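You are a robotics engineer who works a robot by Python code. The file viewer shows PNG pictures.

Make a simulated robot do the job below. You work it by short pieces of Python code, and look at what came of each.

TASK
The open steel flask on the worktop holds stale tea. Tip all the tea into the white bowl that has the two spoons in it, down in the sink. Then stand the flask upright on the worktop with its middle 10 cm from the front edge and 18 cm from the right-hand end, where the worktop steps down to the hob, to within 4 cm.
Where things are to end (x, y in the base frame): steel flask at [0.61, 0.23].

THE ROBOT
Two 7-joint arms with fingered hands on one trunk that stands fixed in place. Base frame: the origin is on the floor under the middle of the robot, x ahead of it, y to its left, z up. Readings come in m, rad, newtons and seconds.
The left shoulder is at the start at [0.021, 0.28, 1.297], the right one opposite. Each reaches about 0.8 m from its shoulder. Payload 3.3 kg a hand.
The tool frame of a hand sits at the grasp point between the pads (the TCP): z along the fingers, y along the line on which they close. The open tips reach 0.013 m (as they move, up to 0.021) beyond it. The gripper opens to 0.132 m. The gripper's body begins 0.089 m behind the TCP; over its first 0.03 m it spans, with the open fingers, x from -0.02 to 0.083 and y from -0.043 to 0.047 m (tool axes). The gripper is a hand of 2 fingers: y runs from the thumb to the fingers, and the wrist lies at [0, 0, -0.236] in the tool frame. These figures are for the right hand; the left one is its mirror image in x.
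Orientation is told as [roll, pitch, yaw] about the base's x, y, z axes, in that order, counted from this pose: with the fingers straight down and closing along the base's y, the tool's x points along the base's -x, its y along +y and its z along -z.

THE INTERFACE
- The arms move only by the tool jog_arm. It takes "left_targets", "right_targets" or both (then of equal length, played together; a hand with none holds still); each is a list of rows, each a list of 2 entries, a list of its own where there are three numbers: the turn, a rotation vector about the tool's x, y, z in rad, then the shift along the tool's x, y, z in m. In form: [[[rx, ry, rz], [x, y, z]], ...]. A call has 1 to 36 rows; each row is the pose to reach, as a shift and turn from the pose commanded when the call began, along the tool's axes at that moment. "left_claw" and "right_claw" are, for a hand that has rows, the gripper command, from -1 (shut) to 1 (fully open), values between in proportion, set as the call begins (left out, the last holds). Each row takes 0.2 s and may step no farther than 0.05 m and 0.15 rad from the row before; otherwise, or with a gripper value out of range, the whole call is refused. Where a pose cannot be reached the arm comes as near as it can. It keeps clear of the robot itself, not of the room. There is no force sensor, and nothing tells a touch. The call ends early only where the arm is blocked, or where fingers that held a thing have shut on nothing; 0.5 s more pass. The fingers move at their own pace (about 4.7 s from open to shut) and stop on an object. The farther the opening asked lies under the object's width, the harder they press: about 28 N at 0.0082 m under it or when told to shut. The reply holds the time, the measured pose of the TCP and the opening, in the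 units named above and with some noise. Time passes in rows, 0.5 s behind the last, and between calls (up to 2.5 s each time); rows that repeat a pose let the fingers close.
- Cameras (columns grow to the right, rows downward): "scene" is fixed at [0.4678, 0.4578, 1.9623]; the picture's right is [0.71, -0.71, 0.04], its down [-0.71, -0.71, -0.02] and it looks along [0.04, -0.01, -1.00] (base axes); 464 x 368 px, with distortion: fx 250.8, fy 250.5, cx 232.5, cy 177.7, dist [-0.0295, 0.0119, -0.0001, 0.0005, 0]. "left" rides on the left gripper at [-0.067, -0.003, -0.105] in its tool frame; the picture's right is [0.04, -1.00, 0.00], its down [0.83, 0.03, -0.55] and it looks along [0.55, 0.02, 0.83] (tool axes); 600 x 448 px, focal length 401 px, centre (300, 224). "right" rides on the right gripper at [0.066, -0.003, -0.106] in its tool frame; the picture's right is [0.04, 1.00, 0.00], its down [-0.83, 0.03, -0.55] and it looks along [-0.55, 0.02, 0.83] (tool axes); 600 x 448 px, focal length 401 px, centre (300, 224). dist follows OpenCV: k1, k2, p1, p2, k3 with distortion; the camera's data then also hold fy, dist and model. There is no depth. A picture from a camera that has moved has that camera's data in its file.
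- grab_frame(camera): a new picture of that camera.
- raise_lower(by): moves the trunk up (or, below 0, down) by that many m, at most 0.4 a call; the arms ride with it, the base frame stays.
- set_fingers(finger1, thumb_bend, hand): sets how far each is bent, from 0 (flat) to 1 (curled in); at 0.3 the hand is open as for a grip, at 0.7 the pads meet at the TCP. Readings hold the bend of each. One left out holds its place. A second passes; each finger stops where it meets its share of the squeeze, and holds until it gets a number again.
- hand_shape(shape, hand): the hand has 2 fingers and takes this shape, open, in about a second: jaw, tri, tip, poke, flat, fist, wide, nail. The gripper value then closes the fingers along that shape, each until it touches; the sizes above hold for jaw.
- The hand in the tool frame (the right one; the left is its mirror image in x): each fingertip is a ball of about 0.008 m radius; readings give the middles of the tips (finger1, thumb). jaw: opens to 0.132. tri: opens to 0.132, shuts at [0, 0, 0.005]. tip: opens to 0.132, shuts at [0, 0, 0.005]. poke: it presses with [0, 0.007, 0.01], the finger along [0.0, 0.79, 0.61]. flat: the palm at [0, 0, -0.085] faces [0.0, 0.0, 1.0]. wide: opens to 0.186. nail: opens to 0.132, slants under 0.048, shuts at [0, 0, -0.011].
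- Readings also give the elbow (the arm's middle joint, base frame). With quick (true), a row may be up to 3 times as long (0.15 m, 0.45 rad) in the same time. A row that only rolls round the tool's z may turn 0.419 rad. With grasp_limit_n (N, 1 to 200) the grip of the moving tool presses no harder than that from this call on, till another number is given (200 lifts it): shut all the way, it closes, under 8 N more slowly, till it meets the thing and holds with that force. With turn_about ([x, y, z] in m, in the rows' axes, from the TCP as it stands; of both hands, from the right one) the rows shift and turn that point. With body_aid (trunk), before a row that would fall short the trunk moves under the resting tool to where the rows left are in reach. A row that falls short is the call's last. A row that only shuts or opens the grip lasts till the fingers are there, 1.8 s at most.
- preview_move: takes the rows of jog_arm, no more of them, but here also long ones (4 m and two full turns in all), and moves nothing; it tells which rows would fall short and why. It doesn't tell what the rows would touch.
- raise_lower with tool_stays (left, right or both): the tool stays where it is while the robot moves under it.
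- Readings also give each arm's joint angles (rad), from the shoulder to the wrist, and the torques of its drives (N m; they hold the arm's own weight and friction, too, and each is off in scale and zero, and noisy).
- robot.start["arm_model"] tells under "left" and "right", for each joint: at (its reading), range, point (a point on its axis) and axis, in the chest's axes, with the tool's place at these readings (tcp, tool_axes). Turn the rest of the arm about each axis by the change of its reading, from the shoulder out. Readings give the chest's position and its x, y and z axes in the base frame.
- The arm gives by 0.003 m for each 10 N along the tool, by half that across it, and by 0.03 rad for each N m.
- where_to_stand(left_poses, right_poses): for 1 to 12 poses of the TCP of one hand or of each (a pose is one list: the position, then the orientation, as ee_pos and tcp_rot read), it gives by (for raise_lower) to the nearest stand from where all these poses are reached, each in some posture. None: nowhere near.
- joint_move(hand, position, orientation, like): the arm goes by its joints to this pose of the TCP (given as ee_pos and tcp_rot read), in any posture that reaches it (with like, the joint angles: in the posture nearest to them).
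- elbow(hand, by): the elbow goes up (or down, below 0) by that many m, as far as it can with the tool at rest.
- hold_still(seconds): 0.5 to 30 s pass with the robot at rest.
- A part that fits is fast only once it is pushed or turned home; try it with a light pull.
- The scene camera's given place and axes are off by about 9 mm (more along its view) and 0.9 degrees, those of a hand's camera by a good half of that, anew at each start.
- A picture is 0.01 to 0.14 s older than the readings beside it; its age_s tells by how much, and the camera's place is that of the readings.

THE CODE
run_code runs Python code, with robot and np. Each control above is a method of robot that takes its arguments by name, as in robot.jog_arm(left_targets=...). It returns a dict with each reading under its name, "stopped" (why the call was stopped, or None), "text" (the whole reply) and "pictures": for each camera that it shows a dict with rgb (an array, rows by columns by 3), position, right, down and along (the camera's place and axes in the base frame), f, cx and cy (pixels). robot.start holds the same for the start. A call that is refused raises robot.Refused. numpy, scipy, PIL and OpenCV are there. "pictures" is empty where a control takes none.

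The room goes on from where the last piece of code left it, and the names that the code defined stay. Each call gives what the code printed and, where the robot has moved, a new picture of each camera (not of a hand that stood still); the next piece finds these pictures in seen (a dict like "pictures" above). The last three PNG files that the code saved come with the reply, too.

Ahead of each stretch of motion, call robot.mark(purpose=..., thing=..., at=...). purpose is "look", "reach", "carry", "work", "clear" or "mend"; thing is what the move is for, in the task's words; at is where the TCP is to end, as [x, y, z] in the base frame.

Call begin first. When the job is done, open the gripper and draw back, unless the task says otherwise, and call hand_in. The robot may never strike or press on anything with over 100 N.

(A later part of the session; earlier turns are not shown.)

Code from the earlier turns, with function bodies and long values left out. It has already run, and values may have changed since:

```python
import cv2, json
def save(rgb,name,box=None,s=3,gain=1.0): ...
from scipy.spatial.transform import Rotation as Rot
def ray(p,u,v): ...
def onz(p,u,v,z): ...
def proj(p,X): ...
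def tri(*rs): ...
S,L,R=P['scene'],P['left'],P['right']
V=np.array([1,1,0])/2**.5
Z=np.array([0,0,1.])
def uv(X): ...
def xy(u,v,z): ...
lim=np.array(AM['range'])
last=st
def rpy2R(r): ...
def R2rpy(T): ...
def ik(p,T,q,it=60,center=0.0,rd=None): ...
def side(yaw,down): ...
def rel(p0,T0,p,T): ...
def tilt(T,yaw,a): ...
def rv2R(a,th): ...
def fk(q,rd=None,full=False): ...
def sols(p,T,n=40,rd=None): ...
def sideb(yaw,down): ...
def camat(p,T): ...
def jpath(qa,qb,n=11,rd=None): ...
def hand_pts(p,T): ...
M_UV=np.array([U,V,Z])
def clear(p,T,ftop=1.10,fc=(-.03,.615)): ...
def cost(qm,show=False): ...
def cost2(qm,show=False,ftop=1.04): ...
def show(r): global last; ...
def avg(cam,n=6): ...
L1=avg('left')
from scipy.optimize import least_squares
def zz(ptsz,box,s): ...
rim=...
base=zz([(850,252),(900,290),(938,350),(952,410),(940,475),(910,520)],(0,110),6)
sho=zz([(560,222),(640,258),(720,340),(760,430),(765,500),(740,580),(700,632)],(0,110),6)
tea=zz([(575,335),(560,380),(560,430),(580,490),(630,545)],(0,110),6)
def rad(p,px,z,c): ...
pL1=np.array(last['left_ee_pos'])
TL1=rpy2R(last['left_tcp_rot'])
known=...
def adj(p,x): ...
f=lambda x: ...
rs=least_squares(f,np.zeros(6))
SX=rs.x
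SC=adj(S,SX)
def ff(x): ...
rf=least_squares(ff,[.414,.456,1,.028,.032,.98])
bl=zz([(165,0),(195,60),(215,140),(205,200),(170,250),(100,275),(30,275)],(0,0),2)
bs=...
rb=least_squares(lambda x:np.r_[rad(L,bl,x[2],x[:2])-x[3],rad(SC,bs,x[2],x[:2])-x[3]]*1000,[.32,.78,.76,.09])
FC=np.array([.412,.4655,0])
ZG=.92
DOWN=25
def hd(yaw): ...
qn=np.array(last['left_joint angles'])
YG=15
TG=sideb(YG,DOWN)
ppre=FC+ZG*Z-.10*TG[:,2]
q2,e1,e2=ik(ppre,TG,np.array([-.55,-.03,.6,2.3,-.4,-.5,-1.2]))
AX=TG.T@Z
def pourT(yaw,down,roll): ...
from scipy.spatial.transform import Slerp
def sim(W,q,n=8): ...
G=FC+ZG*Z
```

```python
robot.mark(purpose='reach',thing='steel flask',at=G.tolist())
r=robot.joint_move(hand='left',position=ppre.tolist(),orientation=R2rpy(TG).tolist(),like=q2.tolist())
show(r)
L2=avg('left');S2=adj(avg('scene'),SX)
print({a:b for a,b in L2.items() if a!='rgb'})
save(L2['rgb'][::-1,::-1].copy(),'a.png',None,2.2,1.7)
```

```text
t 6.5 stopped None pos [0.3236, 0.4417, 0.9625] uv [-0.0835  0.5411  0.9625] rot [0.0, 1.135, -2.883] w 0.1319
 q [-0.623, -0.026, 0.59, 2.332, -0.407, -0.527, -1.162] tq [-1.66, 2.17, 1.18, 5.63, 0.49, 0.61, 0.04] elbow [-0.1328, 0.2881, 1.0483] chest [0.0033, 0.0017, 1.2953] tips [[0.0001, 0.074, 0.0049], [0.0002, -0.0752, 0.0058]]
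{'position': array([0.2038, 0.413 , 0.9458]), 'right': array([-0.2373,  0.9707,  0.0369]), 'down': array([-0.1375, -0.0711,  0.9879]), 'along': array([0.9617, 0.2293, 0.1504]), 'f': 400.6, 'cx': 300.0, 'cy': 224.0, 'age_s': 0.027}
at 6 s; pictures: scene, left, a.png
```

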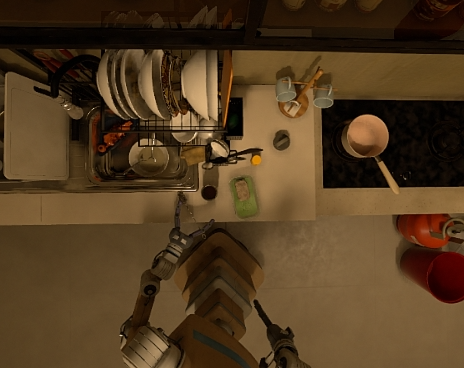

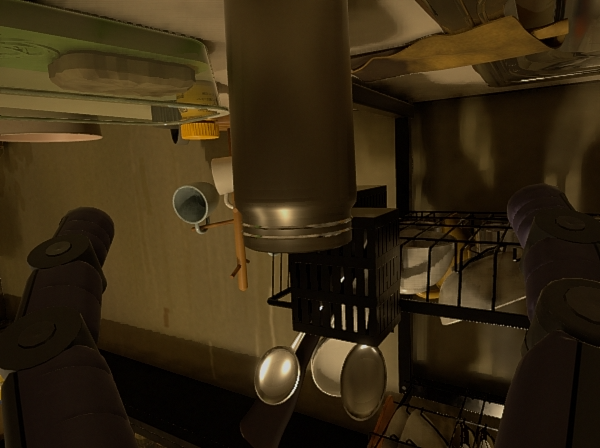

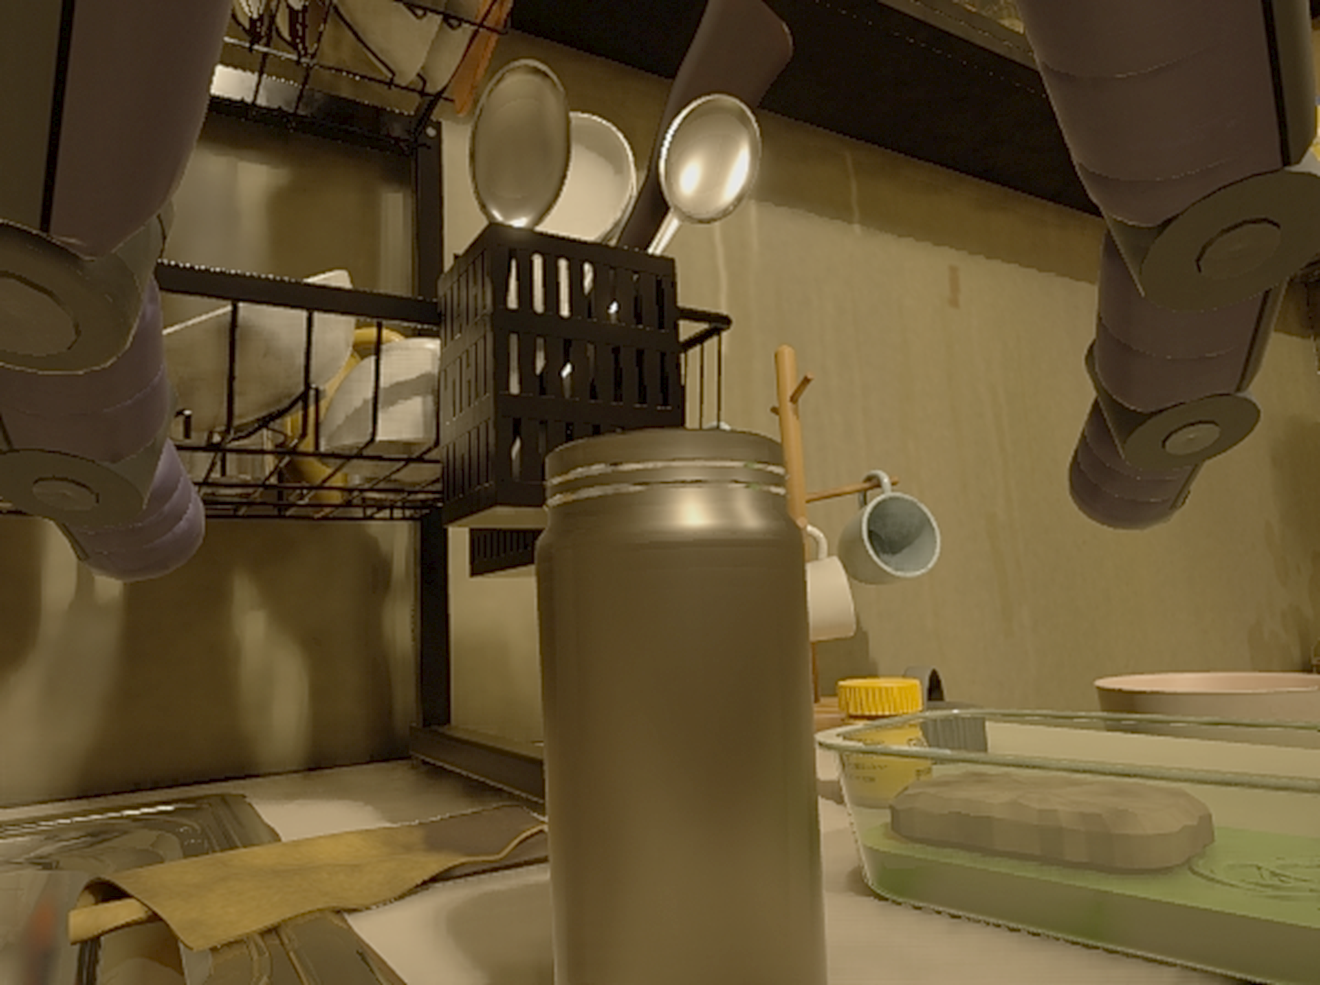

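```python
def fl(x,y,s=2.2): return (599-(x/s-.5),447-(y/s-.5))
def onv(p,a,b,v):
    o,d=ray(p,a,b);return uv(o+d*(v-o@V)/(d@V))
for z in (1.05,1.1,1.15): print('S rail',z,uv(onz(S2,170,145.3,z)),uv(onz(S2,138.5,146,z)),'basket',uv(onz(S2,206,164.5,z)),uv(onz(S2,227.5,164.5,z)))
for v in (.75,.77,.79):
    print('rail top',onv(L2,*fl(300,282),v),'tier bottom front',onv(L2,*fl(300,458),v),onv(L2,*fl(230,448),v))
for v in (.70,.72): print('basket',onv(L2,*fl(492,226),v),onv(L2,*fl(500,505),v),onv(L2,*fl(675,260),v))
print('basket corner',uv(tri(ray(L2,*fl(675,260)),ray(S2,227.5,164.5))[0]))
# glass dish rim
for z in (.89,.9,.91,.92): print('dish',z,uv(onz(L2,*fl(1000,762),z)),uv(onz(L2,*fl(1300,782),z)),'L1',uv(onz(L1,100,88,z)),uv(onz(L1,230,94,z)),'S',uv(onz(S2,259.5,211,z)),uv(onz(S2,253.5,178,z)))
sil=[fl(537,580),fl(541,700),fl(548,850),fl(554,975),fl(806,560),fl(813,700),fl(821,850),fl(828,975)]
def dl(p,px,c):
    o,d=ray(p,*px);n=np.array([-d[1],d[0]]);n/=np.linalg.norm(n);return abs((c-o[:2])@n)
def ff(x):
    c=x[:2]
    return np.r_[rad(L1,rim,x[2],c)-x[3],rad(L1,base,.852,c)-x[4],rad(L1,sho,x[5],c)-x[4],[dl(L2,s_,c)-x[4] for s_ in sil]]*1000
rf=least_squares(ff,rf.x);print(rf.x,np.round(rf.fun,1))
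im=L2['rgb'].copy()
for z,rr in ((.974,.0315),(.946,.0336),(.92,.0336)):
    for t in np.linspace(0,6.28,60):
        a,b=proj(L2,FC+[rr*np.cos(t),rr*np.sin(t),z]);cv2.circle(im,(int(round(a)),int(round(b))),0,(0,255,0))
save(im[::-1,::-1].copy(),'a.png',(200,150,420,448),4,1.7)
```

```text
S rail 1.05 [-0.1666  0.7913  1.05  ] [-0.2797  0.789   1.05  ] basket [-0.0368  0.7212  1.05  ] [0.0413 0.7209 1.05  ]
S rail 1.1 [-0.1565  0.7844  1.1   ] [-0.2634  0.7822  1.1   ] basket [-0.0338  0.7181  1.1   ] [0.0401 0.7178 1.1   ]
S rail 1.15 [-0.1463  0.7774  1.15  ] [-0.247   0.7753  1.15  ] basket [-0.0308  0.7149  1.15  ] [0.0388 0.7147 1.15  ]
rail top [-0.099   0.75    1.0692] tier bottom front [-0.0975  0.75    1.0067] [-0.1191  0.75    1.0085]
rail top [-0.0958  0.77    1.0771] tier bottom front [-0.0943  0.77    1.0106] [-0.1173  0.77    1.0125]
rail top [-0.0927  0.79    1.085 ] tier bottom front [-0.0911  0.79    1.0144] [-0.1154  0.79    1.0165]
basket [-0.0472  0.7     1.0799] [-0.0454  0.7     0.9858] [0.0253 0.7    1.0819]
basket [-0.0396  0.72    1.09  ] [-0.0376  0.72    0.9888] [0.0384 0.72   1.0922]
basket corner [0.0392 0.719  1.092 ]
dish 0.89 [0.1406 0.6658 0.89  ] [0.1713 0.5781 0.89  ] L1 [0.047  0.6472 0.89  ] [0.0731 0.526  0.89  ] S [0.1819 0.5299 0.89  ] [0.1568 0.6723 0.89  ]
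dish 0.9 [0.0889 0.6246 0.9   ] [0.1141 0.5527 0.9   ] L1 [0.0467 0.643  0.9   ] [0.0722 0.5247 0.9   ] S [0.1804 0.5312 0.9   ] [0.1556 0.6723 0.9   ]
dish 0.91 [0.0372 0.5835 0.91  ] [0.0569 0.5272 0.91  ] L1 [0.0465 0.6388 0.91  ] [0.0713 0.5234 0.91  ] S [0.1789 0.5324 0.91  ] [0.1543 0.6722 0.91  ]
dish 0.92 [-0.0145  0.5423  0.92  ] [-0.0003  0.5018  0.92  ] L1 [0.0462 0.6346 0.92  ] [0.0705 0.5221 0.92  ] S [0.1773 0.5337 0.92  ] [0.153  0.6721 0.92  ]
[0.411  0.4607 0.9846 0.0304 0.0306 0.9514] [ 0.1 -0.2 -0.6 -0.6 -0.1 -0.1 -0.7  0.   0.7  0.4  0.6  0.5 -0.1 -1.4
 -1.9 -2.3 -1.8 -1.2 -0.6  1.9  0.5 -0.9 -0.7 -0.1  0.9  1.9  0.8  0.4
 -0.7 -1.5  2.1  1.7  1.5  1.3]
at 6 s; pictures: a.png
```

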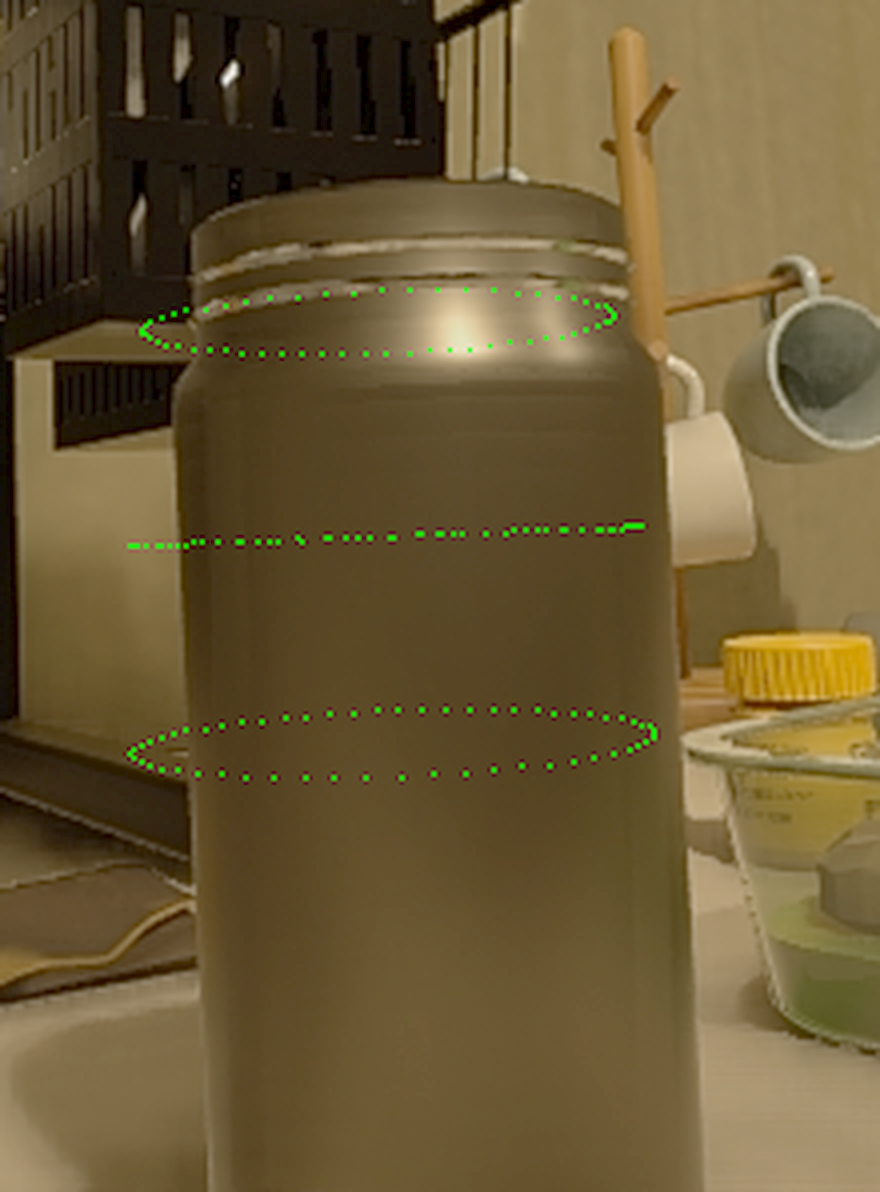

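```python
save(L2['rgb'],'a.png',(40,190,140,290),9,2.2);save(L2['rgb'],'b.png',(490,170,590,270),9,2.2)
cT=camat(np.zeros(3),np.eye(3))
print(proj(cT,[0.0001,.074,.0049]),proj(cT,[.0002,-.0752,.0058]))
rim2=[(599-(200+x/4-.5),447-(150+y/4-.5)) for x,y in [(205,217),(260,198),(340,184),(420,179),(500,181),(570,190),(612,205)]]
def adjh(p,x):
    d=dict(p);M=np.array([p['right'],p['down'],p['along']]).T
    M2=M@Rot.from_rotvec(x[:3]).as_matrix()
    d['right'],d['down'],d['along']=M2.T;d['position']=p['position']+M@x[3:];return d
ts=np.linspace(0,2*np.pi,721)
def cdist(p,px,c,z,r):
    X=np.c_[c[0]+r*np.cos(ts),c[1]+r*np.sin(ts),np.full_like(ts,z)]-p['position']
    Q=np.c_[300+400.6*(X@p['right'])/(X@p['along']),224+400.6*(X@p['down'])/(X@p['along'])]
    return np.array([cv2.pointPolygonTest(Q.astype(np.float32),(float(a),float(b)),True) for a,b in px])
def ff(x):
    c=x[:2];A=adjh(L1,x[5:]);B=adjh(L2,x[5:]);C=adjh(cT,x[5:])
    return np.r_[cdist(A,rim,c,x[2],x[3]),.5*cdist(A,base,c,.853,x[4]),cdist(B,rim2,c,x[2],x[3]),[2000*(dl(B,s_,c)-x[4]) for s_ in sil],200*(onz(SC,208.7,192.3,x[2])[:2]-c),(proj(C,[0.0001,.074,.0049])-[87,232])/2,(proj(C,[.0002,-.0752,.0058])-[535,208])/2,x[5:8]/.007,x[8:]/.004]
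rf=least_squares(ff,np.r_[.411,.461,.987,.029,.0315,np.zeros(6)+1e-3],diff_step=None,jac=lambda x:np.array([(ff(x+1e-4*e)-ff(x-1e-4*e))/2e-4 for e in np.eye(11)]).T);print(rf.x,np.round(rf.fun,1))
```

```text
[ 69.8315 215.5053] [535.9936 199.0739]
[ 0.4175  0.4597  0.9839  0.0306  0.0327  0.0026  0.0091  0.0102 -0.0043
 -0.0037 -0.0047] [-0.   0.2  0.4  0.1 -0.6 -0.4  0.6 -0.  -0.7 -0.1 -0.4 -0.1  0.7  0.7
  0.7  0.8  0.8  0.8  0.9 -0.3 -0.5 -0.8 -0.6 -0.1  0.6  1.5  1.4  1.
 -0.5 -1.8  2.   0.7 -0.5 -1.2 -0.6 -0.3 -0.5 -1.   0.2  1.   0.4  1.3
  1.5 -1.1 -0.9 -1.2]
at 6 s; pictures: a.png, b.png
```

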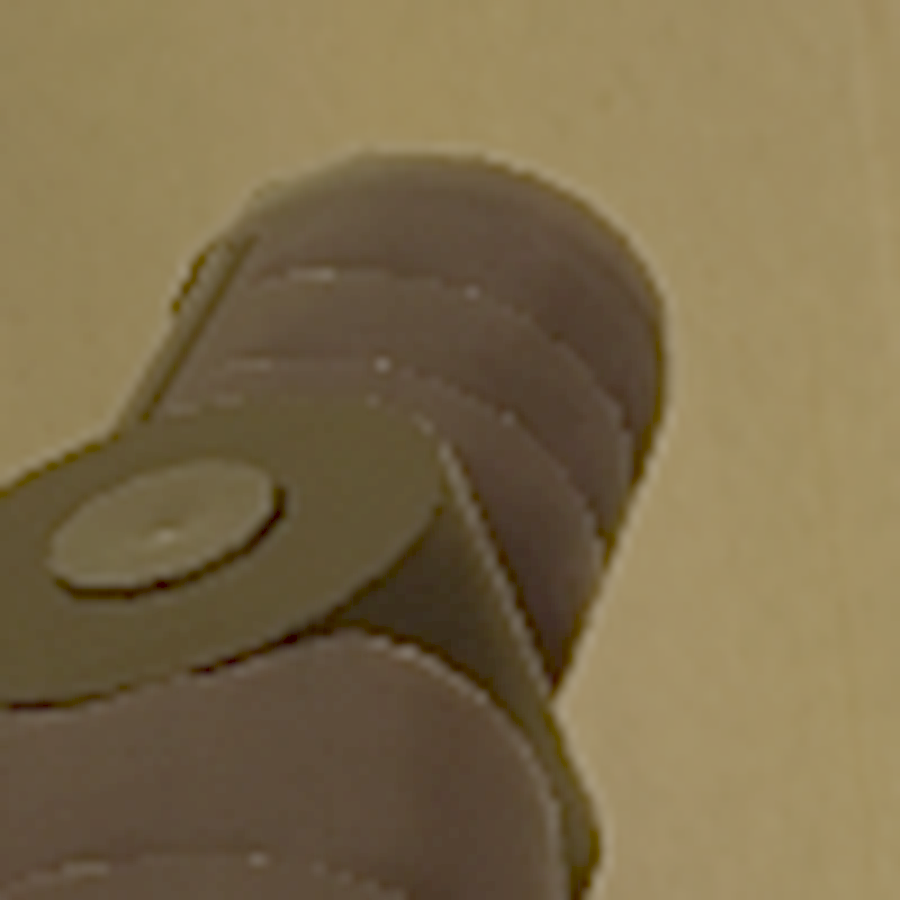

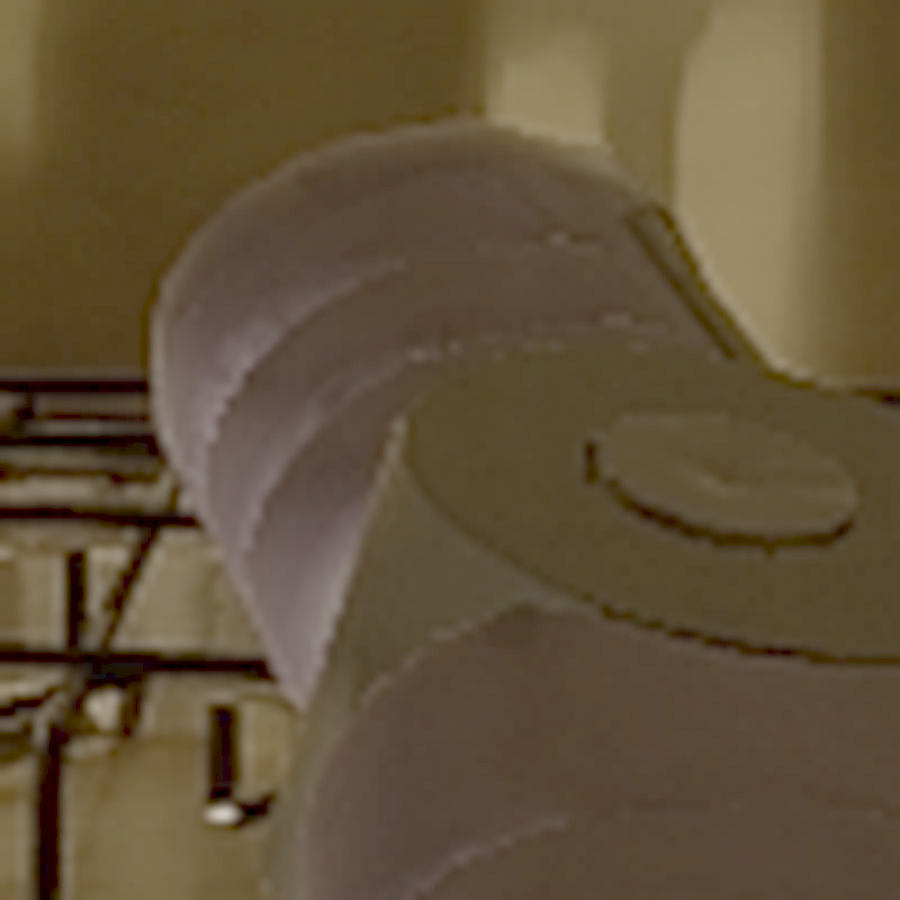

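```python
HX=rf.x[5:].copy()*.85
FC=np.array([.415,.460,0]);ZG=.925
G=FC+ZG*Z+.003*TG[:,2]
cmd=[ppre.copy(),TG.copy()]
def ease(n):
    s=np.linspace(0,1,n+1)[1:];return s*s*(3-2*s)
def line(p,T,n):
    sl=Slerp([0,1],Rot.from_matrix([cmd[1],T]))
    return [(cmd[0]+(p-cmd[0])*s,sl(s).as_matrix()) for s in ease(n)]
def rows(W): return [rel(cmd[0],cmd[1],*w) for w in W]
def go(W,**k):
    r=robot.jog_arm(left_targets=rows(W),**k);show(r)
    if r['stopped'] is None: cmd[0],cmd[1]=W[-1][0].copy(),W[-1][1].copy()
    print(' err',np.array(r['left_ee_pos'])-W[-1][0],Rot.from_matrix(rpy2R(r['left_tcp_rot'])@W[-1][1].T).as_rotvec())
    print(' |',[l for l in r['text'].split('\n') if not l.startswith(('left_','right_','chest','trunk t','time_s'))])
    return r
W=line(G,TG,7)
pv=robot.preview_move(left_targets=rows(W))['text'];print(pv)
if 'short' not in pv or 'no row' in pv.lower():
    r=go(W,left_claw=.45)
    L3=adjh(avg('left',3),HX)
    im=L3['rgb'].copy()
    for z,rr in ((.984,.030),(.95,.032),(.925,.032)):
        for t in np.linspace(0,6.28,90):
            a,b=proj(L3,FC+[rr*np.cos(t),rr*np.sin(t),z]);cv2.circle(im,(int(round(a)),int(round(b))),1,(0,255,0))
    save(im[::-1,::-1].copy(),'a.png',None,1.6,1.7)
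```

```text
every row is in reach
left fingertips at the last pose, as now bent (base frame): [[0.441, 0.39, 0.922], [0.403, 0.534, 0.922]]
t 8.3 stopped None pos [0.417, 0.4598, 0.9237] uv [-0.0303  0.62    0.9237] rot [-0.002, 1.136, -2.885] w 0.0935
 q [-0.295, 0.044, 0.492, 1.988, -0.305, -0.552, -1.33] tq [3.09, 2.97, 0.67, 5.69, 0.32, 0.64, 0.07] elbow [-0.0428, 0.3058, 1.0129] chest [0.0046, 0.0029, 1.2947] tips [[0.0002, 0.0574, 0.0046], [0.0001, -0.0572, 0.0049]]
 err [-0.0006 -0.0009 -0.    ] [ 0.0012 -0.0013 -0.0034]
 | ["left joints allow a turn about the tool's z of: [2.269, -1.92]"]
at 8 s; pictures: scene, left, a.png
```

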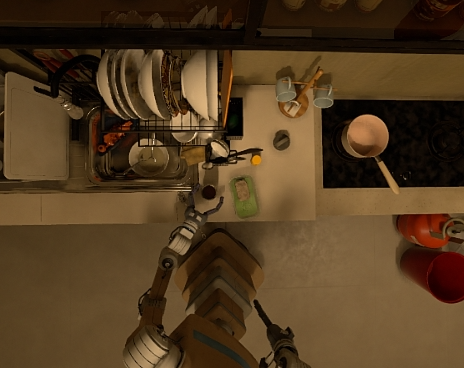

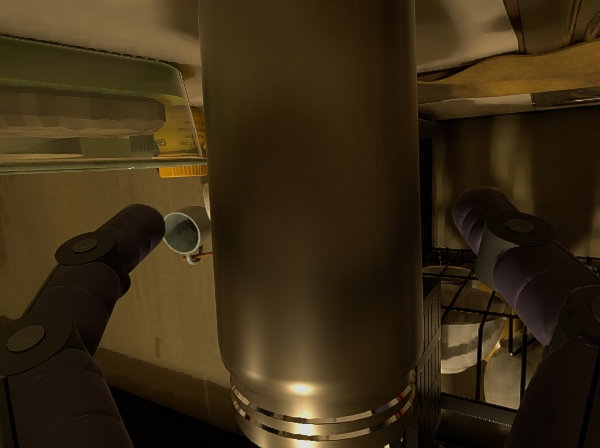

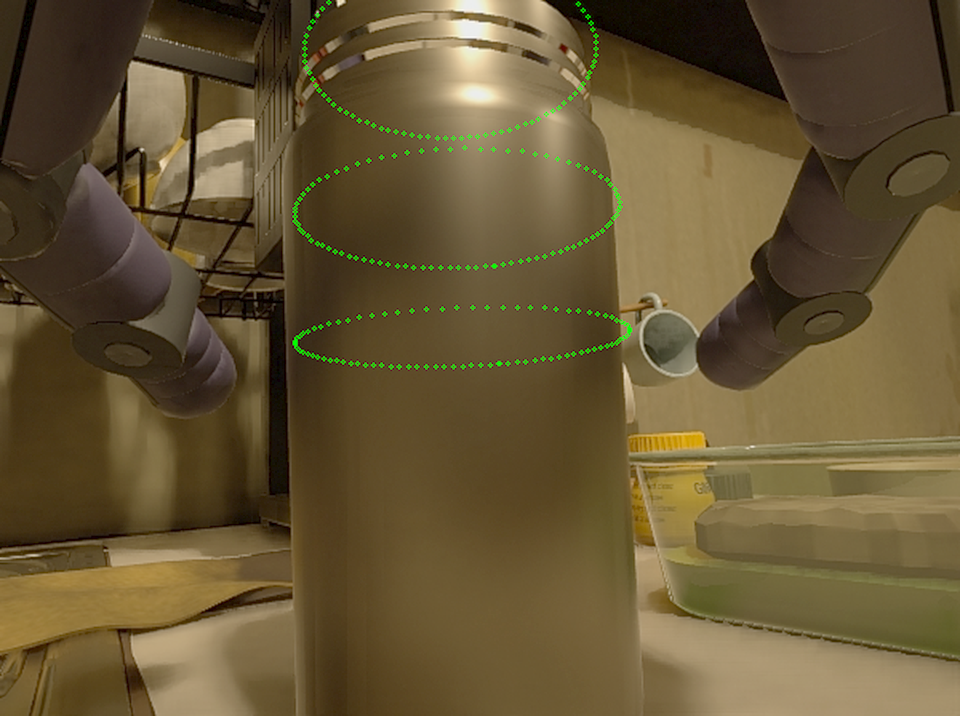

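```python
def prev(W): 
    t=robot.preview_move(left_targets=rows(W))['text'].split('\n')[0];print(t);return t
prev([(G,TG@Rot.from_rotvec([0,0,-a]).as_matrix()) for a in (.5,1,1.5,1.8,2,2.2,2.4,2.6)])
for y in (15,30,45):
    prev([(G+.03*Z,TG),(xy(-.24,.71,.95),sideb(y,25)),(xy(-.25,.74,.93),pourT(y,20,60)),(xy(-.25,.76,.93),pourT(y,14,100)),(xy(-.27,.76,.93),pourT(y,12,120)),(xy(-.28,.76,.93),pourT(y,12,140))])
prev([(G+.03*Z,TG),(xy(-.03,.6,1.01),sideb(20,25)),(xy(.2,.59,1.01),sideb(15,25)),(np.array([.61,.23,.925]),sideb(20,25))])
```

```text
every row is in reach
every row is in reach
every row is in reach
every row is in reach
every row is in reach
at 8 s; pictures: scene
```

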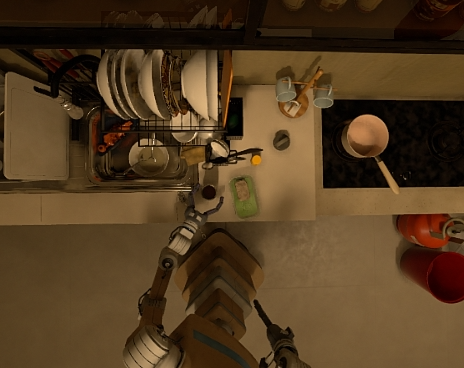

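```python
r=go([(G,TG)],left_claw=-1)
print(r['left_bend'])
L4=adjh(avg('left',3),HX);S4=adj(avg('scene'),SX)
save(S4['rgb'],'a.png',(160,150,260,250),9,1.7)
```

```text
t 10.5 stopped None pos [0.4174, 0.4602, 0.9237] uv [-0.0303  0.6206  0.9237] rot [-0.002, 1.135, -2.885] w 0.0582
 q [-0.293, 0.044, 0.492, 1.988, -0.305, -0.553, -1.328] tq [2.31, 3.1, 1.0, 5.9, 0.14, 0.91, 0.03] elbow [-0.0428, 0.3058, 1.0129] chest [0.0048, 0.003, 1.2946] tips [[0.0004, 0.036, 0.0053], [-0.0005, -0.0385, 0.0045]]
 err [-0.0002 -0.0005 -0.    ] [ 0.001  -0.0003 -0.0034]
 | ["left joints allow a turn about the tool's z of: [2.269, -1.92]"]
[0.53, 0.51]
at 11 s; pictures: scene, left, a.png
```

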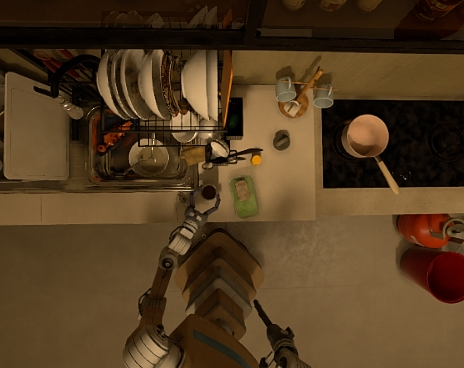

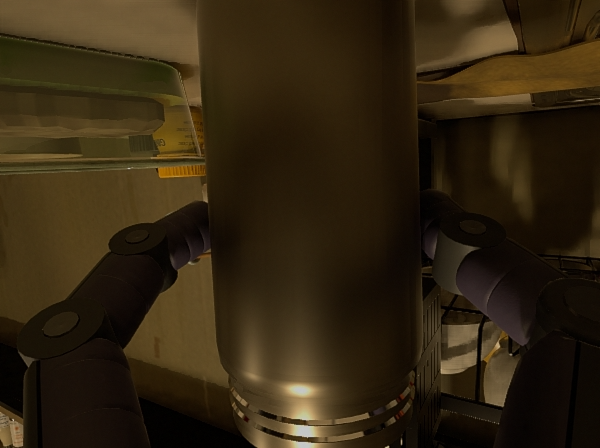

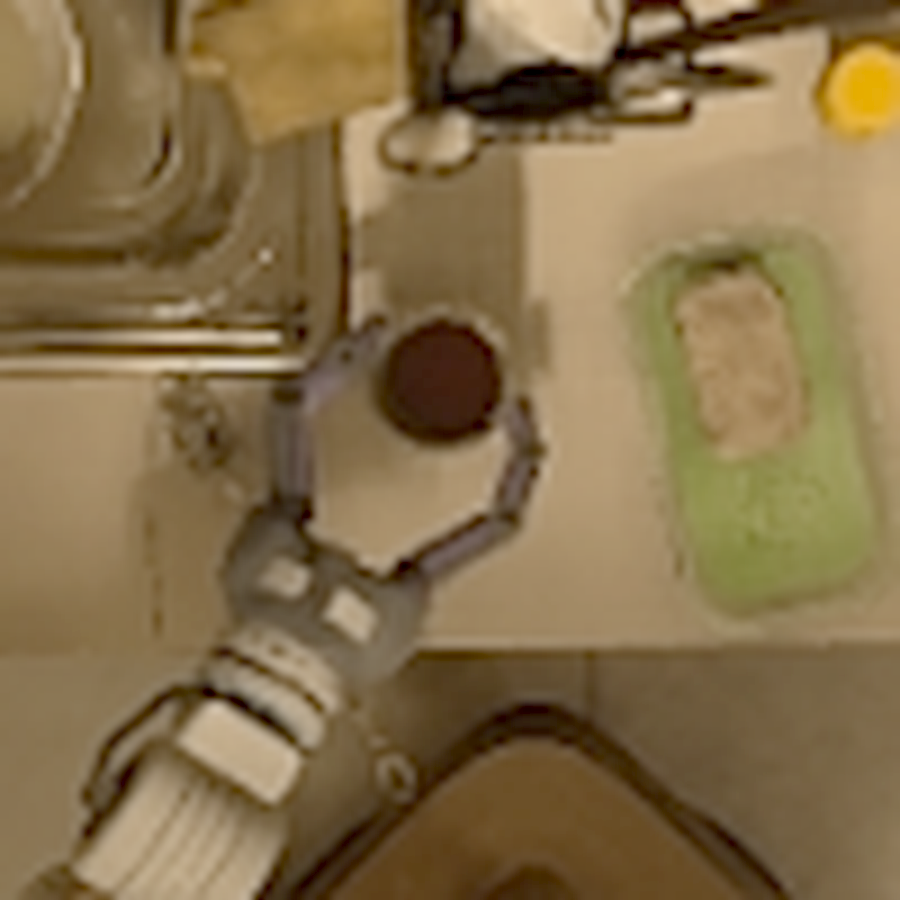

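```python
from scipy.interpolate import CubicSpline,PchipInterpolator
AX=TG.T@Z; NX=np.cross([0,1,0],AX); C0=TG.T@(FC+ZG*Z-G)
HT,HB=.060,.075
tt=np.linspace(0,2*np.pi,24,endpoint=False)
ring=np.outer(np.cos(tt),[0,1,0])+np.outer(np.sin(tt),NX)
FP=np.vstack([C0+h*AX+.032*ring for h in np.linspace(-HB,HT,7)])
HS2=np.array([[0,s*y,z,r_] for s in(1,-1) for y,z,r_ in((.038,.005,.009),(.052,-.02,.012),(.068,-.05,.014),(.05,-.07,.014),(.03,-.1,.024),(.03,-.125,.024))]+[[-.067,0,-.105,.02],[-.04,0,-.15,.02],[0,0,-.17,.045],[0,0,-.236,.06]])
ALL=np.vstack([np.c_[FP,np.zeros(len(FP))],HS2])
BOX=dict(tier=([-.28,.783,1.008],[.06,1.1,1.1]),basket=([-.042,.715,.985],[.042,.8,1.1]),spoons=([-.05,.695,1.08],[.1,.8,1.2]),front=([-1,.48,0],[.44,.665,.86]),right=([-.15,.48,0],[.44,1.1,.851]),cloth=([-.16,.72,0],[0,.85,.875]),brush=([-.18,.56,0],[-.13,.62,.882]),bowl=([-.46,.67,0],[-.21,.9,.835]),dish=([.04,.5,0],[.185,.69,.908]))
def clr(W):
    o={}
    for k,(a,b) in BOX.items():
        m=9
        for p,T in W:
            X=(p+ALL[:,:3]@T.T)@M_UV.T
            m=min(m,(np.linalg.norm(np.maximum(np.maximum(np.array(a)-X,X-np.array(b)),0),axis=1)-ALL[:,3]).min())
        o[k]=round(float(m),3)
    return o
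def steps(W):
    Q=[tuple(cmd)]+W
    return max(np.linalg.norm(Q[i+1][0]-Q[i][0]) for i in range(len(W))),max(Rot.from_matrix(Q[i+1][1]@Q[i][1].T).magnitude() for i in range(len(W)))
def lipoff(T):
    a=T@AX; d=-Z+a*a[2]; d/=np.linalg.norm(d)
    return T@C0+HT*a+.029*d
def tiltof(T): return np.degrees(np.arccos(np.clip((T@AX)[2],-1,1)))
YP=32
kr=[20,45,70,100,135]
fdown=PchipInterpolator(kr,[25,23,20,15,13])
flip=PchipInterpolator(kr,np.array([[-.280,.735,.985],[-.280,.750,.945],[-.277,.758,.915],[-.277,.760,.888],[-.285,.760,.875]]))
def pourpose(ro):
    T=pourT(YP,float(fdown(ro)),ro);return xy(*flip(ro))-lipoff(T),T
for ro in (20,30,45,60,70,80,90,100,110,120,135):
    w=pourpose(ro);print(ro,'tilt %.0f'%tiltof(w[1]),uv(w[0]),np.round(uv(w[1]@AX),2),clr([w]))
def bez(Ps,s):
    Ps=[np.array(p,float) for p in Ps]
    while len(Ps)>1: Ps=[a+(b-a)*s for a,b in zip(Ps,Ps[1:])]
    return Ps[0]
def sm(x): x=np.clip(x,0,1);return x*x*(3-2*x)
pe=pourpose(20)[0]
Wc=[(bez([G,G+.07*Z,xy(-.11,.64,.975),xy(-.2,.70,.965),pe],s),pourT(YG+(YP-YG)*sm((s-.1)/.9),25,20*np.clip((s-.6)/.4,0,1)**2)) for s in ease(14)]
print(clr(Wc[2:]),steps(Wc));prev(Wc+[pourpose(x) for x in (45,70,100,120,135)])
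print(np.array([uv(w[0]) for w in Wc]))
```

```text
20 tilt 18 [-0.2337  0.7306  0.9357] [-0.31  0.05  0.95] {'tier': 0.025, 'basket': 0.128, 'spoons': 0.151, 'front': 0.028, 'right': 0.039, 'cloth': 0.021, 'brush': 0.052, 'bowl': 0.021, 'dish': 0.216}
30 tilt 27 [-0.2264  0.7398  0.9264] [-0.46  0.04  0.89] {'tier': 0.026, 'basket': 0.122, 'spoons': 0.148, 'front': 0.037, 'right': 0.028, 'cloth': 0.004, 'brush': 0.033, 'bowl': 0.011, 'dish': 0.209}
45 tilt 41 [-0.2181  0.7518  0.9175] [-0.66  0.01  0.76] {'tier': 0.031, 'basket': 0.121, 'spoons': 0.147, 'front': 0.034, 'right': 0.021, 'cloth': 0.0, 'brush': 0.019, 'bowl': 0.018, 'dish': 0.193}
60 tilt 55 [-0.2118  0.7622  0.9141] [-0.82 -0.05  0.58] {'tier': 0.037, 'basket': 0.126, 'spoons': 0.149, 'front': 0.028, 'right': 0.012, 'cloth': 0.0, 'brush': 0.025, 'bowl': 0.028, 'dish': 0.184}
70 tilt 64 [-0.2101  0.7676  0.9139] [-0.9  -0.09  0.44] {'tier': 0.034, 'basket': 0.115, 'spoons': 0.154, 'front': 0.028, 'right': 0.007, 'cloth': 0.0, 'brush': 0.035, 'bowl': 0.022, 'dish': 0.182}
80 tilt 74 [-0.2113  0.7715  0.9146] [-0.95 -0.14  0.28] {'tier': 0.028, 'basket': 0.108, 'spoons': 0.164, 'front': 0.027, 'right': 0.013, 'cloth': 0.0, 'brush': 0.045, 'bowl': 0.018, 'dish': 0.183}
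90 tilt 83 [-0.2145  0.7747  0.9159] [-0.97 -0.19  0.12] {'tier': 0.025, 'basket': 0.106, 'spoons': 0.165, 'front': 0.027, 'right': 0.025, 'cloth': 0.001, 'brush': 0.056, 'bowl': 0.016, 'dish': 0.187}
100 tilt 92 [-0.2193  0.7767  0.9188] [-0.97 -0.24 -0.04] {'tier': 0.022, 'basket': 0.108, 'spoons': 0.159, 'front': 0.029, 'right': 0.04, 'cloth': 0.016, 'brush': 0.057, 'bowl': 0.018, 'dish': 0.193}
110 tilt 101 [-0.2263  0.7781  0.9224] [-0.94 -0.28 -0.2 ] {'tier': 0.02, 'basket': 0.114, 'spoons': 0.157, 'front': 0.033, 'right': 0.055, 'cloth': 0.029, 'brush': 0.06, 'bowl': 0.024, 'dish': 0.203}
120 tilt 110 [-0.2359  0.779   0.9257] [-0.88 -0.33 -0.34] {'tier': 0.019, 'basket': 0.122, 'spoons': 0.16, 'front': 0.036, 'right': 0.059, 'cloth': 0.044, 'brush': 0.066, 'bowl': 0.031, 'dish': 0.216}
135 tilt 122 [-0.2529  0.7795  0.9307] [-0.75 -0.4  -0.53] {'tier': 0.01, 'basket': 0.138, 'spoons': 0.171, 'front': 0.044, 'right': 0.068, 'cloth': 0.049, 'brush': 0.079, 'bowl': 0.038, 'dish': 0.243}
{'tier': 0.025, 'basket': 0.056, 'spoons': 0.059, 'front': 0.016, 'right': 0.025, 'cloth': 0.011, 'brush': 0.016, 'bowl': 0.021, 'dish': 0.046} (np.float64(0.03326230311572628), 0.09651569964935429)
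every row is in reach
[[-0.0306  0.6211  0.9277]
 [-0.0319  0.6214  0.9377]
 [-0.0367  0.6228  0.95  ]
 [-0.0471  0.6261  0.9612]
 [-0.0642  0.6323  0.9689]
 [-0.0876  0.6418  0.9722]
 [-0.1154  0.6547  0.9715]
 [-0.1447  0.6701  0.9677]
 [-0.1723  0.6862  0.9619]
 [-0.1958  0.7015  0.9551]
 [-0.2135  0.7142  0.9481]
 [-0.2253  0.7233  0.9419]
 [-0.2317  0.7288  0.9374]
 [-0.2337  0.7306  0.9357]]
at 11 s; pictures: scene
```

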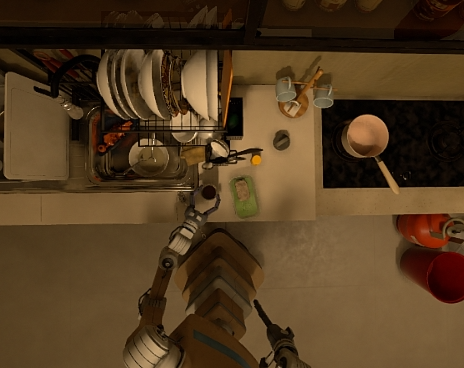

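```python
ftcp=PchipInterpolator(kr,np.array([[-.243,.730,.944],[-.243,.748,.932],[-.235,.762,.927],[-.229,.770,.922],[-.250,.770,.920]]))
def pourpose(ro): return xy(*ftcp(ro)),pourT(YP,float(fdown(ro)),ro)
for ro in (20,30,45,60,70,80,90,100,110,120,135):
    w=pourpose(ro);print(ro,'tilt %.0f'%tiltof(w[1]),'lip',uv(w[0]+lipoff(w[1])),clr([w]))
pe=pourpose(20)[0]
Wc=[(bez([G,G+.075*Z,xy(-.11,.635,.98),xy(-.215,.69,.975),pe],s),pourT(YG+(YP-YG)*sm((s-.1)/.9),25,20*np.clip((s-.6)/.4,0,1)**2)) for s in ease(14)]
c=clr(Wc[2:]);print(c,steps(Wc))
if min(c.values())>.014 and prev(Wc).startswith('every'):
    robot.mark(purpose='carry',thing='steel flask',at=pe.tolist())
    r=go(Wc)
    L5=adjh(avg('left',3),HX);S5=adj(avg('scene'),SX)
    save(S5['rgb'],'a.png',(110,120,220,220),9,1.7)
```

```text
20 tilt 18 lip [-0.2893  0.7344  0.9933] {'tier': 0.022, 'basket': 0.137, 'spoons': 0.154, 'front': 0.031, 'right': 0.052, 'cloth': 0.032, 'brush': 0.064, 'bowl': 0.029, 'dish': 0.228}
30 tilt 27 lip [-0.2966  0.7399  0.9795] {'tier': 0.019, 'basket': 0.138, 'spoons': 0.155, 'front': 0.037, 'right': 0.048, 'cloth': 0.024, 'brush': 0.054, 'bowl': 0.023, 'dish': 0.225}
45 tilt 41 lip [-0.3049  0.7462  0.9595] {'tier': 0.021, 'basket': 0.146, 'spoons': 0.16, 'front': 0.042, 'right': 0.048, 'cloth': 0.024, 'brush': 0.044, 'bowl': 0.021, 'dish': 0.216}
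60 tilt 55 lip [-0.305   0.7508  0.9407] {'tier': 0.026, 'basket': 0.138, 'spoons': 0.165, 'front': 0.032, 'right': 0.042, 'cloth': 0.02, 'brush': 0.042, 'bowl': 0.029, 'dish': 0.208}
70 tilt 64 lip [-0.3019  0.7524  0.9281] {'tier': 0.027, 'basket': 0.128, 'spoons': 0.17, 'front': 0.029, 'right': 0.035, 'cloth': 0.014, 'brush': 0.046, 'bowl': 0.035, 'dish': 0.204}
80 tilt 74 lip [-0.298   0.7532  0.9151] {'tier': 0.024, 'basket': 0.121, 'spoons': 0.177, 'front': 0.026, 'right': 0.031, 'cloth': 0.008, 'brush': 0.053, 'bowl': 0.028, 'dish': 0.202}
90 tilt 83 lip [-0.2925  0.7538  0.9025] {'tier': 0.023, 'basket': 0.117, 'spoons': 0.169, 'front': 0.026, 'right': 0.034, 'cloth': 0.009, 'brush': 0.06, 'bowl': 0.023, 'dish': 0.2}
100 tilt 92 lip [-0.2867  0.7533  0.8912] {'tier': 0.024, 'basket': 0.116, 'spoons': 0.163, 'front': 0.026, 'right': 0.043, 'cloth': 0.019, 'brush': 0.064, 'bowl': 0.021, 'dish': 0.2}
110 tilt 101 lip [-0.2826  0.7519  0.8816] {'tier': 0.026, 'basket': 0.119, 'spoons': 0.161, 'front': 0.025, 'right': 0.055, 'cloth': 0.03, 'brush': 0.061, 'bowl': 0.022, 'dish': 0.204}
120 tilt 110 lip [-0.2809  0.751   0.8734] {'tier': 0.03, 'basket': 0.124, 'spoons': 0.164, 'front': 0.026, 'right': 0.058, 'cloth': 0.039, 'brush': 0.061, 'bowl': 0.026, 'dish': 0.213}
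135 tilt 122 lip [-0.2821  0.7505  0.8643] {'tier': 0.021, 'basket': 0.137, 'spoons': 0.175, 'front': 0.03, 'right': 0.06, 'cloth': 0.046, 'brush': 0.069, 'bowl': 0.027, 'dish': 0.234}
{'tier': 0.022, 'basket': 0.059, 'spoons': 0.058, 'front': 0.018, 'right': 0.027, 'cloth': 0.024, 'brush': 0.022, 'bowl': 0.029, 'dish': 0.046} (np.float64(0.03473889825837678), 0.09651569964935429)
every row is in reach
t 13.7 stopped None pos [0.3436, 0.6881, 0.9454] uv [-0.2436  0.7295  0.9454] rot [0.63, 1.02, -1.878] w 0.058
 q [-0.267, 0.332, 0.93, 1.696, -0.529, -0.457, -0.705] tq [2.6, 9.64, 2.7, 6.18, 1.06, 1.08, -0.02] elbow [-0.0351, 0.3965, 1.037] chest [0.0036, 0.0027, 1.2956] tips [[0.0004, 0.036, 0.0053], [-0.0005, -0.0385, 0.0045]]
 err [-0.0008  0.0001  0.0014] [ 0.0013  0.0012 -0.0035]
 | ["left joints allow a turn about the tool's z of: [3.491, -6.283]"]
at 14 s; pictures: scene, left, a.png
```

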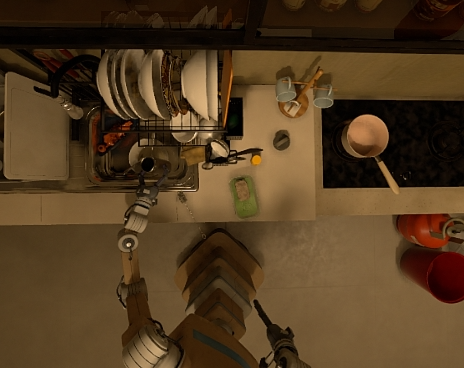

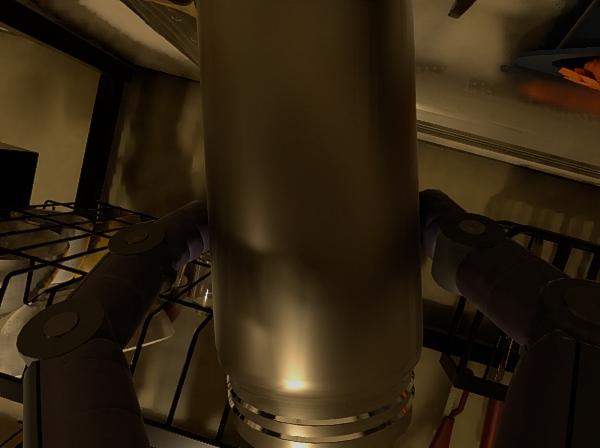

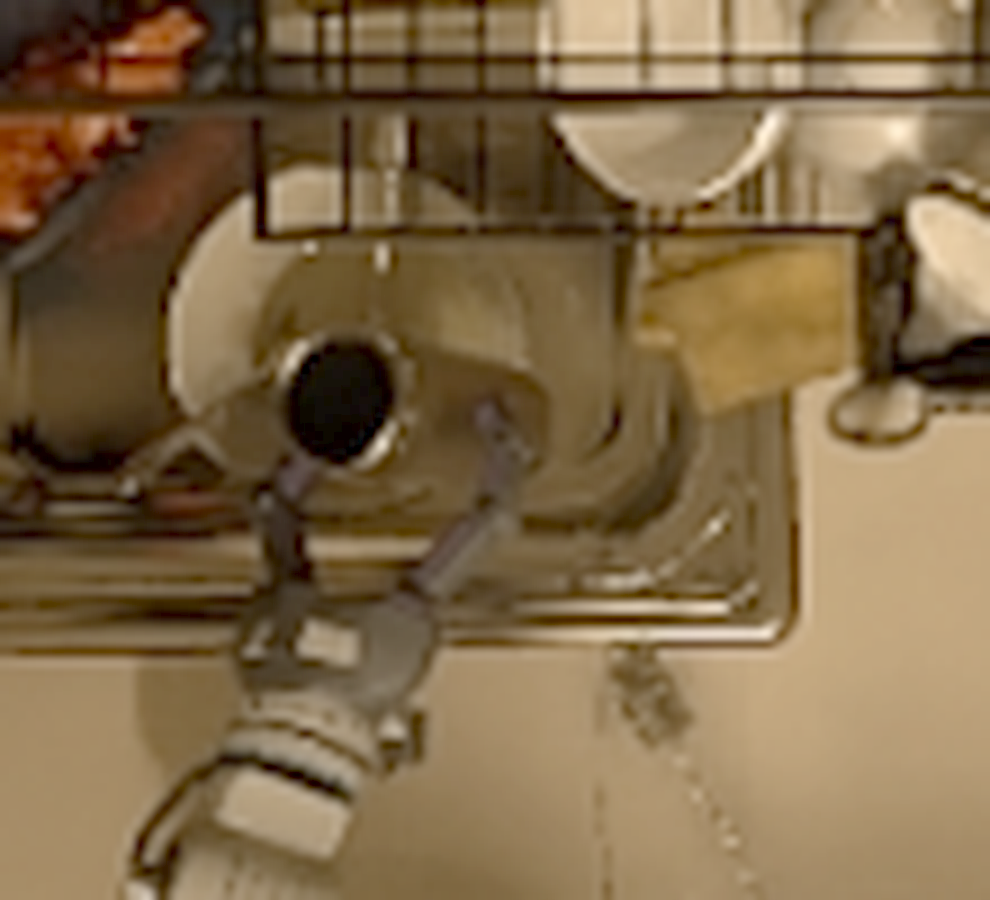

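```python
pn=np.array(last['left_ee_pos']);Tn=rpy2R(last['left_tcp_rot'])
mouth=pn+Tn@(C0+HT*AX)
print(proj(S5,mouth),zz([(340,401)],(110,120),9))
LC=adjh(L,HX);L1C=adjh(L1,HX)
kn=[known[0],known[1],known[5],(mouth,zz([(340,401)],(110,120),9)[0]),(FC+.984*Z,(208.7,192.3))]
for a,b,k in (((442.5,120.5),(297,241),2),((313,158.5),(223,321),3),((271,79.5),(153,283),4)):
    X,e=tri(ray(LC,*a),ray(L1C,*b));print(X,e);kn.append((X,known[k][1]))
kn.append(known[8])
f=lambda x:np.r_[np.concatenate([proj(adj(S,x),X)-px for X,px in kn]),x[:3]/.015,x[3:]/.012]
rs=least_squares(f,np.zeros(6));SX2=rs.x;print(SX2,np.round(rs.fun,1));SC2=adj(S,SX2)
rb=least_squares(lambda x:np.r_[rad(LC,bl,x[2],x[:2])-x[3],rad(SC2,bs,x[2],x[:2])-x[3]]*1000,[.32,.78,.76,.09]);print('bowl',rb.x,uv(rb.x[:3]),np.round(rb.fun,1))
for z in (.76,.78,.8,.82):
    q_=least_squares(lambda x:(rad(SC2,bs,z,x[:2])-x[2])*1000,[.32,.78,.09]).x;q2_=least_squares(lambda x:(rad(LC,bl,z,x[:2])-x[2])*1000,[.32,.78,.09]).x
    print(z,uv(np.r_[q_[:2],z]),q_[2],uv(np.r_[q2_[:2],z]),q2_[2])
print('spoon end',uv(tri(ray(SC2,80+268/6-.5,90+500/6-.5),ray(LC,35,177))[0]))
print('cloth end',uv(tri(ray(SC2,180.5,156.5),ray(adjh(L2,HX),*fl(72,925)))[0]),uv(onz(SC2,180.5,154,.865)))
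```

```text
[147.0586 163.2142] [[147.2778 164.0556]]
[0.2577 0.3405 0.8596] [np.float64(4.7335774898131095e-05), np.float64(4.7335774898077217e-05)]
[0.2183 0.4686 0.8492] [np.float64(0.0003643108761719379), np.float64(0.0003643108761718799)]
[0.3039 0.5057 0.8602] [np.float64(0.0005077512912235661), np.float64(0.0005077512912238831)]
[-0.0086 -0.0028 -0.0111  0.0107 -0.0064  0.0068] [ 0.7  0.2  0.3 -0.4  0.1 -0.  -0.4 -0.1 -0.7 -0.1  0.3  0.1 -0.1 -0.8
  0.2  0.3 -0.3  0.9 -0.6 -0.2 -0.7  0.9 -0.5  0.6]
bowl [0.3271 0.7719 0.7978 0.092 ] [-0.3145  0.7771  0.7978] [ 5.1  1.8  0.2 -1.7 -1.8 -1.8  4.5  1.3  1.  -0.7 -3.1 -0.1 -0.6 -0.5
 -0.4 -1.2 -2.   0. ]
0.76 [-0.3259  0.781   0.76  ] 0.09437553768137119 [-0.3356  0.8021  0.76  ] 0.10873226395714254
0.78 [-0.3202  0.7789  0.78  ] 0.09281449788886417 [-0.3242  0.7945  0.78  ] 0.10422812463092523
0.8 [-0.3145  0.7769  0.8   ] 0.09125345809496045 [-0.3127  0.7869  0.8   ] 0.099723987702629
0.82 [-0.3088  0.7748  0.82  ] 0.08969241829865146 [-0.3012  0.7793  0.82  ] 0.09521984916294292
spoon end [-0.4191  0.702   0.8202]
cloth end [-0.158   0.7725  0.8587] [-0.1569  0.7829  0.865 ]
at 14 s; pictures: none, as the robot has not moved
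```

```python
SX=SX2
ftcp=PchipInterpolator(kr,np.array([[-.243,.730,.944],[-.243,.752,.932],[-.237,.768,.927],[-.231,.777,.922],[-.252,.777,.918]]))
prof=PchipInterpolator([0,1,3,8,24,28,30],[20,22,33,62,110,130,135])
Wp=[pourpose(float(prof(i))) for i in range(1,31)]
Wp+= [Wp[-1]]*4
c=clr(Wp);print(c,steps(Wp))
if prev(Wp).startswith('every') and min(c.values())>.008:
    robot.mark(purpose='work',thing='tea from the steel flask into the white bowl',at=Wp[-1][0].tolist())
    r=go(Wp)
    L6=adjh(avg('left',3),HX);S6=adj(avg('scene'),SX)
    save(S6['rgb'],'a.png',(110,120,220,220),9,1.7);save(np.rot90(L6['rgb'],-1).copy(),'b.png',None,1.8,2)
```

```text
{'tier': 0.017, 'basket': 0.118, 'spoons': 0.154, 'front': 0.031, 'right': 0.032, 'cloth': 0.008, 'brush': 0.043, 'bowl': 0.021, 'dish': 0.204} (np.float64(0.006533043560562622), 0.11046617797070574)
every row is in reach
at 14 s; pictures: scene
```

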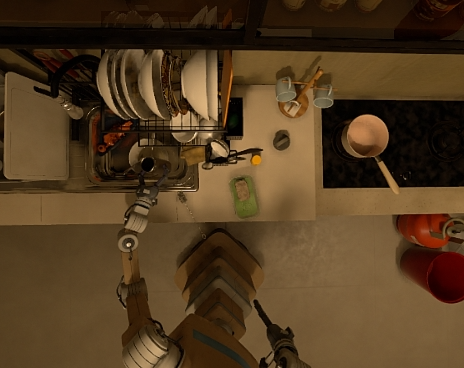

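```python
ftcp=PchipInterpolator(kr,np.array([[-.243,.730,.944],[-.243,.750,.934],[-.239,.767,.931],[-.233,.777,.925],[-.252,.777,.918]]))
Wp=[pourpose(float(prof(i))) for i in range(1,31)]
Wp+= [Wp[-1]]*4
c=clr(Wp);print(c,steps(Wp))
if prev(Wp).startswith('every') and min(c.values())>.008:
    robot.mark(purpose='work',thing='tea from the steel flask into the white bowl',at=Wp[-1][0].tolist())
    r=go(Wp)
    L6=adjh(avg('left',3),HX);S6=adj(avg('scene'),SX)
    save(S6['rgb'],'a.png',(110,120,220,220),9,1.7);save(np.rot90(L6['rgb'],-1).copy(),'b.png',None,1.8,2)
```

```text
{'tier': 0.016, 'basket': 0.119, 'spoons': 0.154, 'front': 0.032, 'right': 0.037, 'cloth': 0.012, 'brush': 0.045, 'bowl': 0.022, 'dish': 0.206} (np.float64(0.005781746477606027), 0.11046617797070574)
every row is in reach
t 20.5 stopped None pos [0.3717, 0.7277, 0.9173] uv [-0.2517  0.7774  0.9173] rot [1.252, -0.759, -0.789] w 0.058
 q [0.213, 0.225, 1.438, 1.182, -0.812, -0.265, 0.559] tq [5.16, 8.98, -1.0, 5.83, -0.47, 1.28, 0.06] elbow [0.0819, 0.3747, 1.0266] chest [0.0041, 0.0027, 1.2961] tips [[0.0004, 0.036, 0.0053], [-0.0005, -0.0385, 0.0045]]
 err [ 0.0005  0.0001 -0.0007] [-0.0009  0.0024 -0.0002]
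 | ["left joints allow a turn about the tool's z of: [5.411, -3.491]"]
at 25 s; pictures: scene, left, a.png, b.png
```

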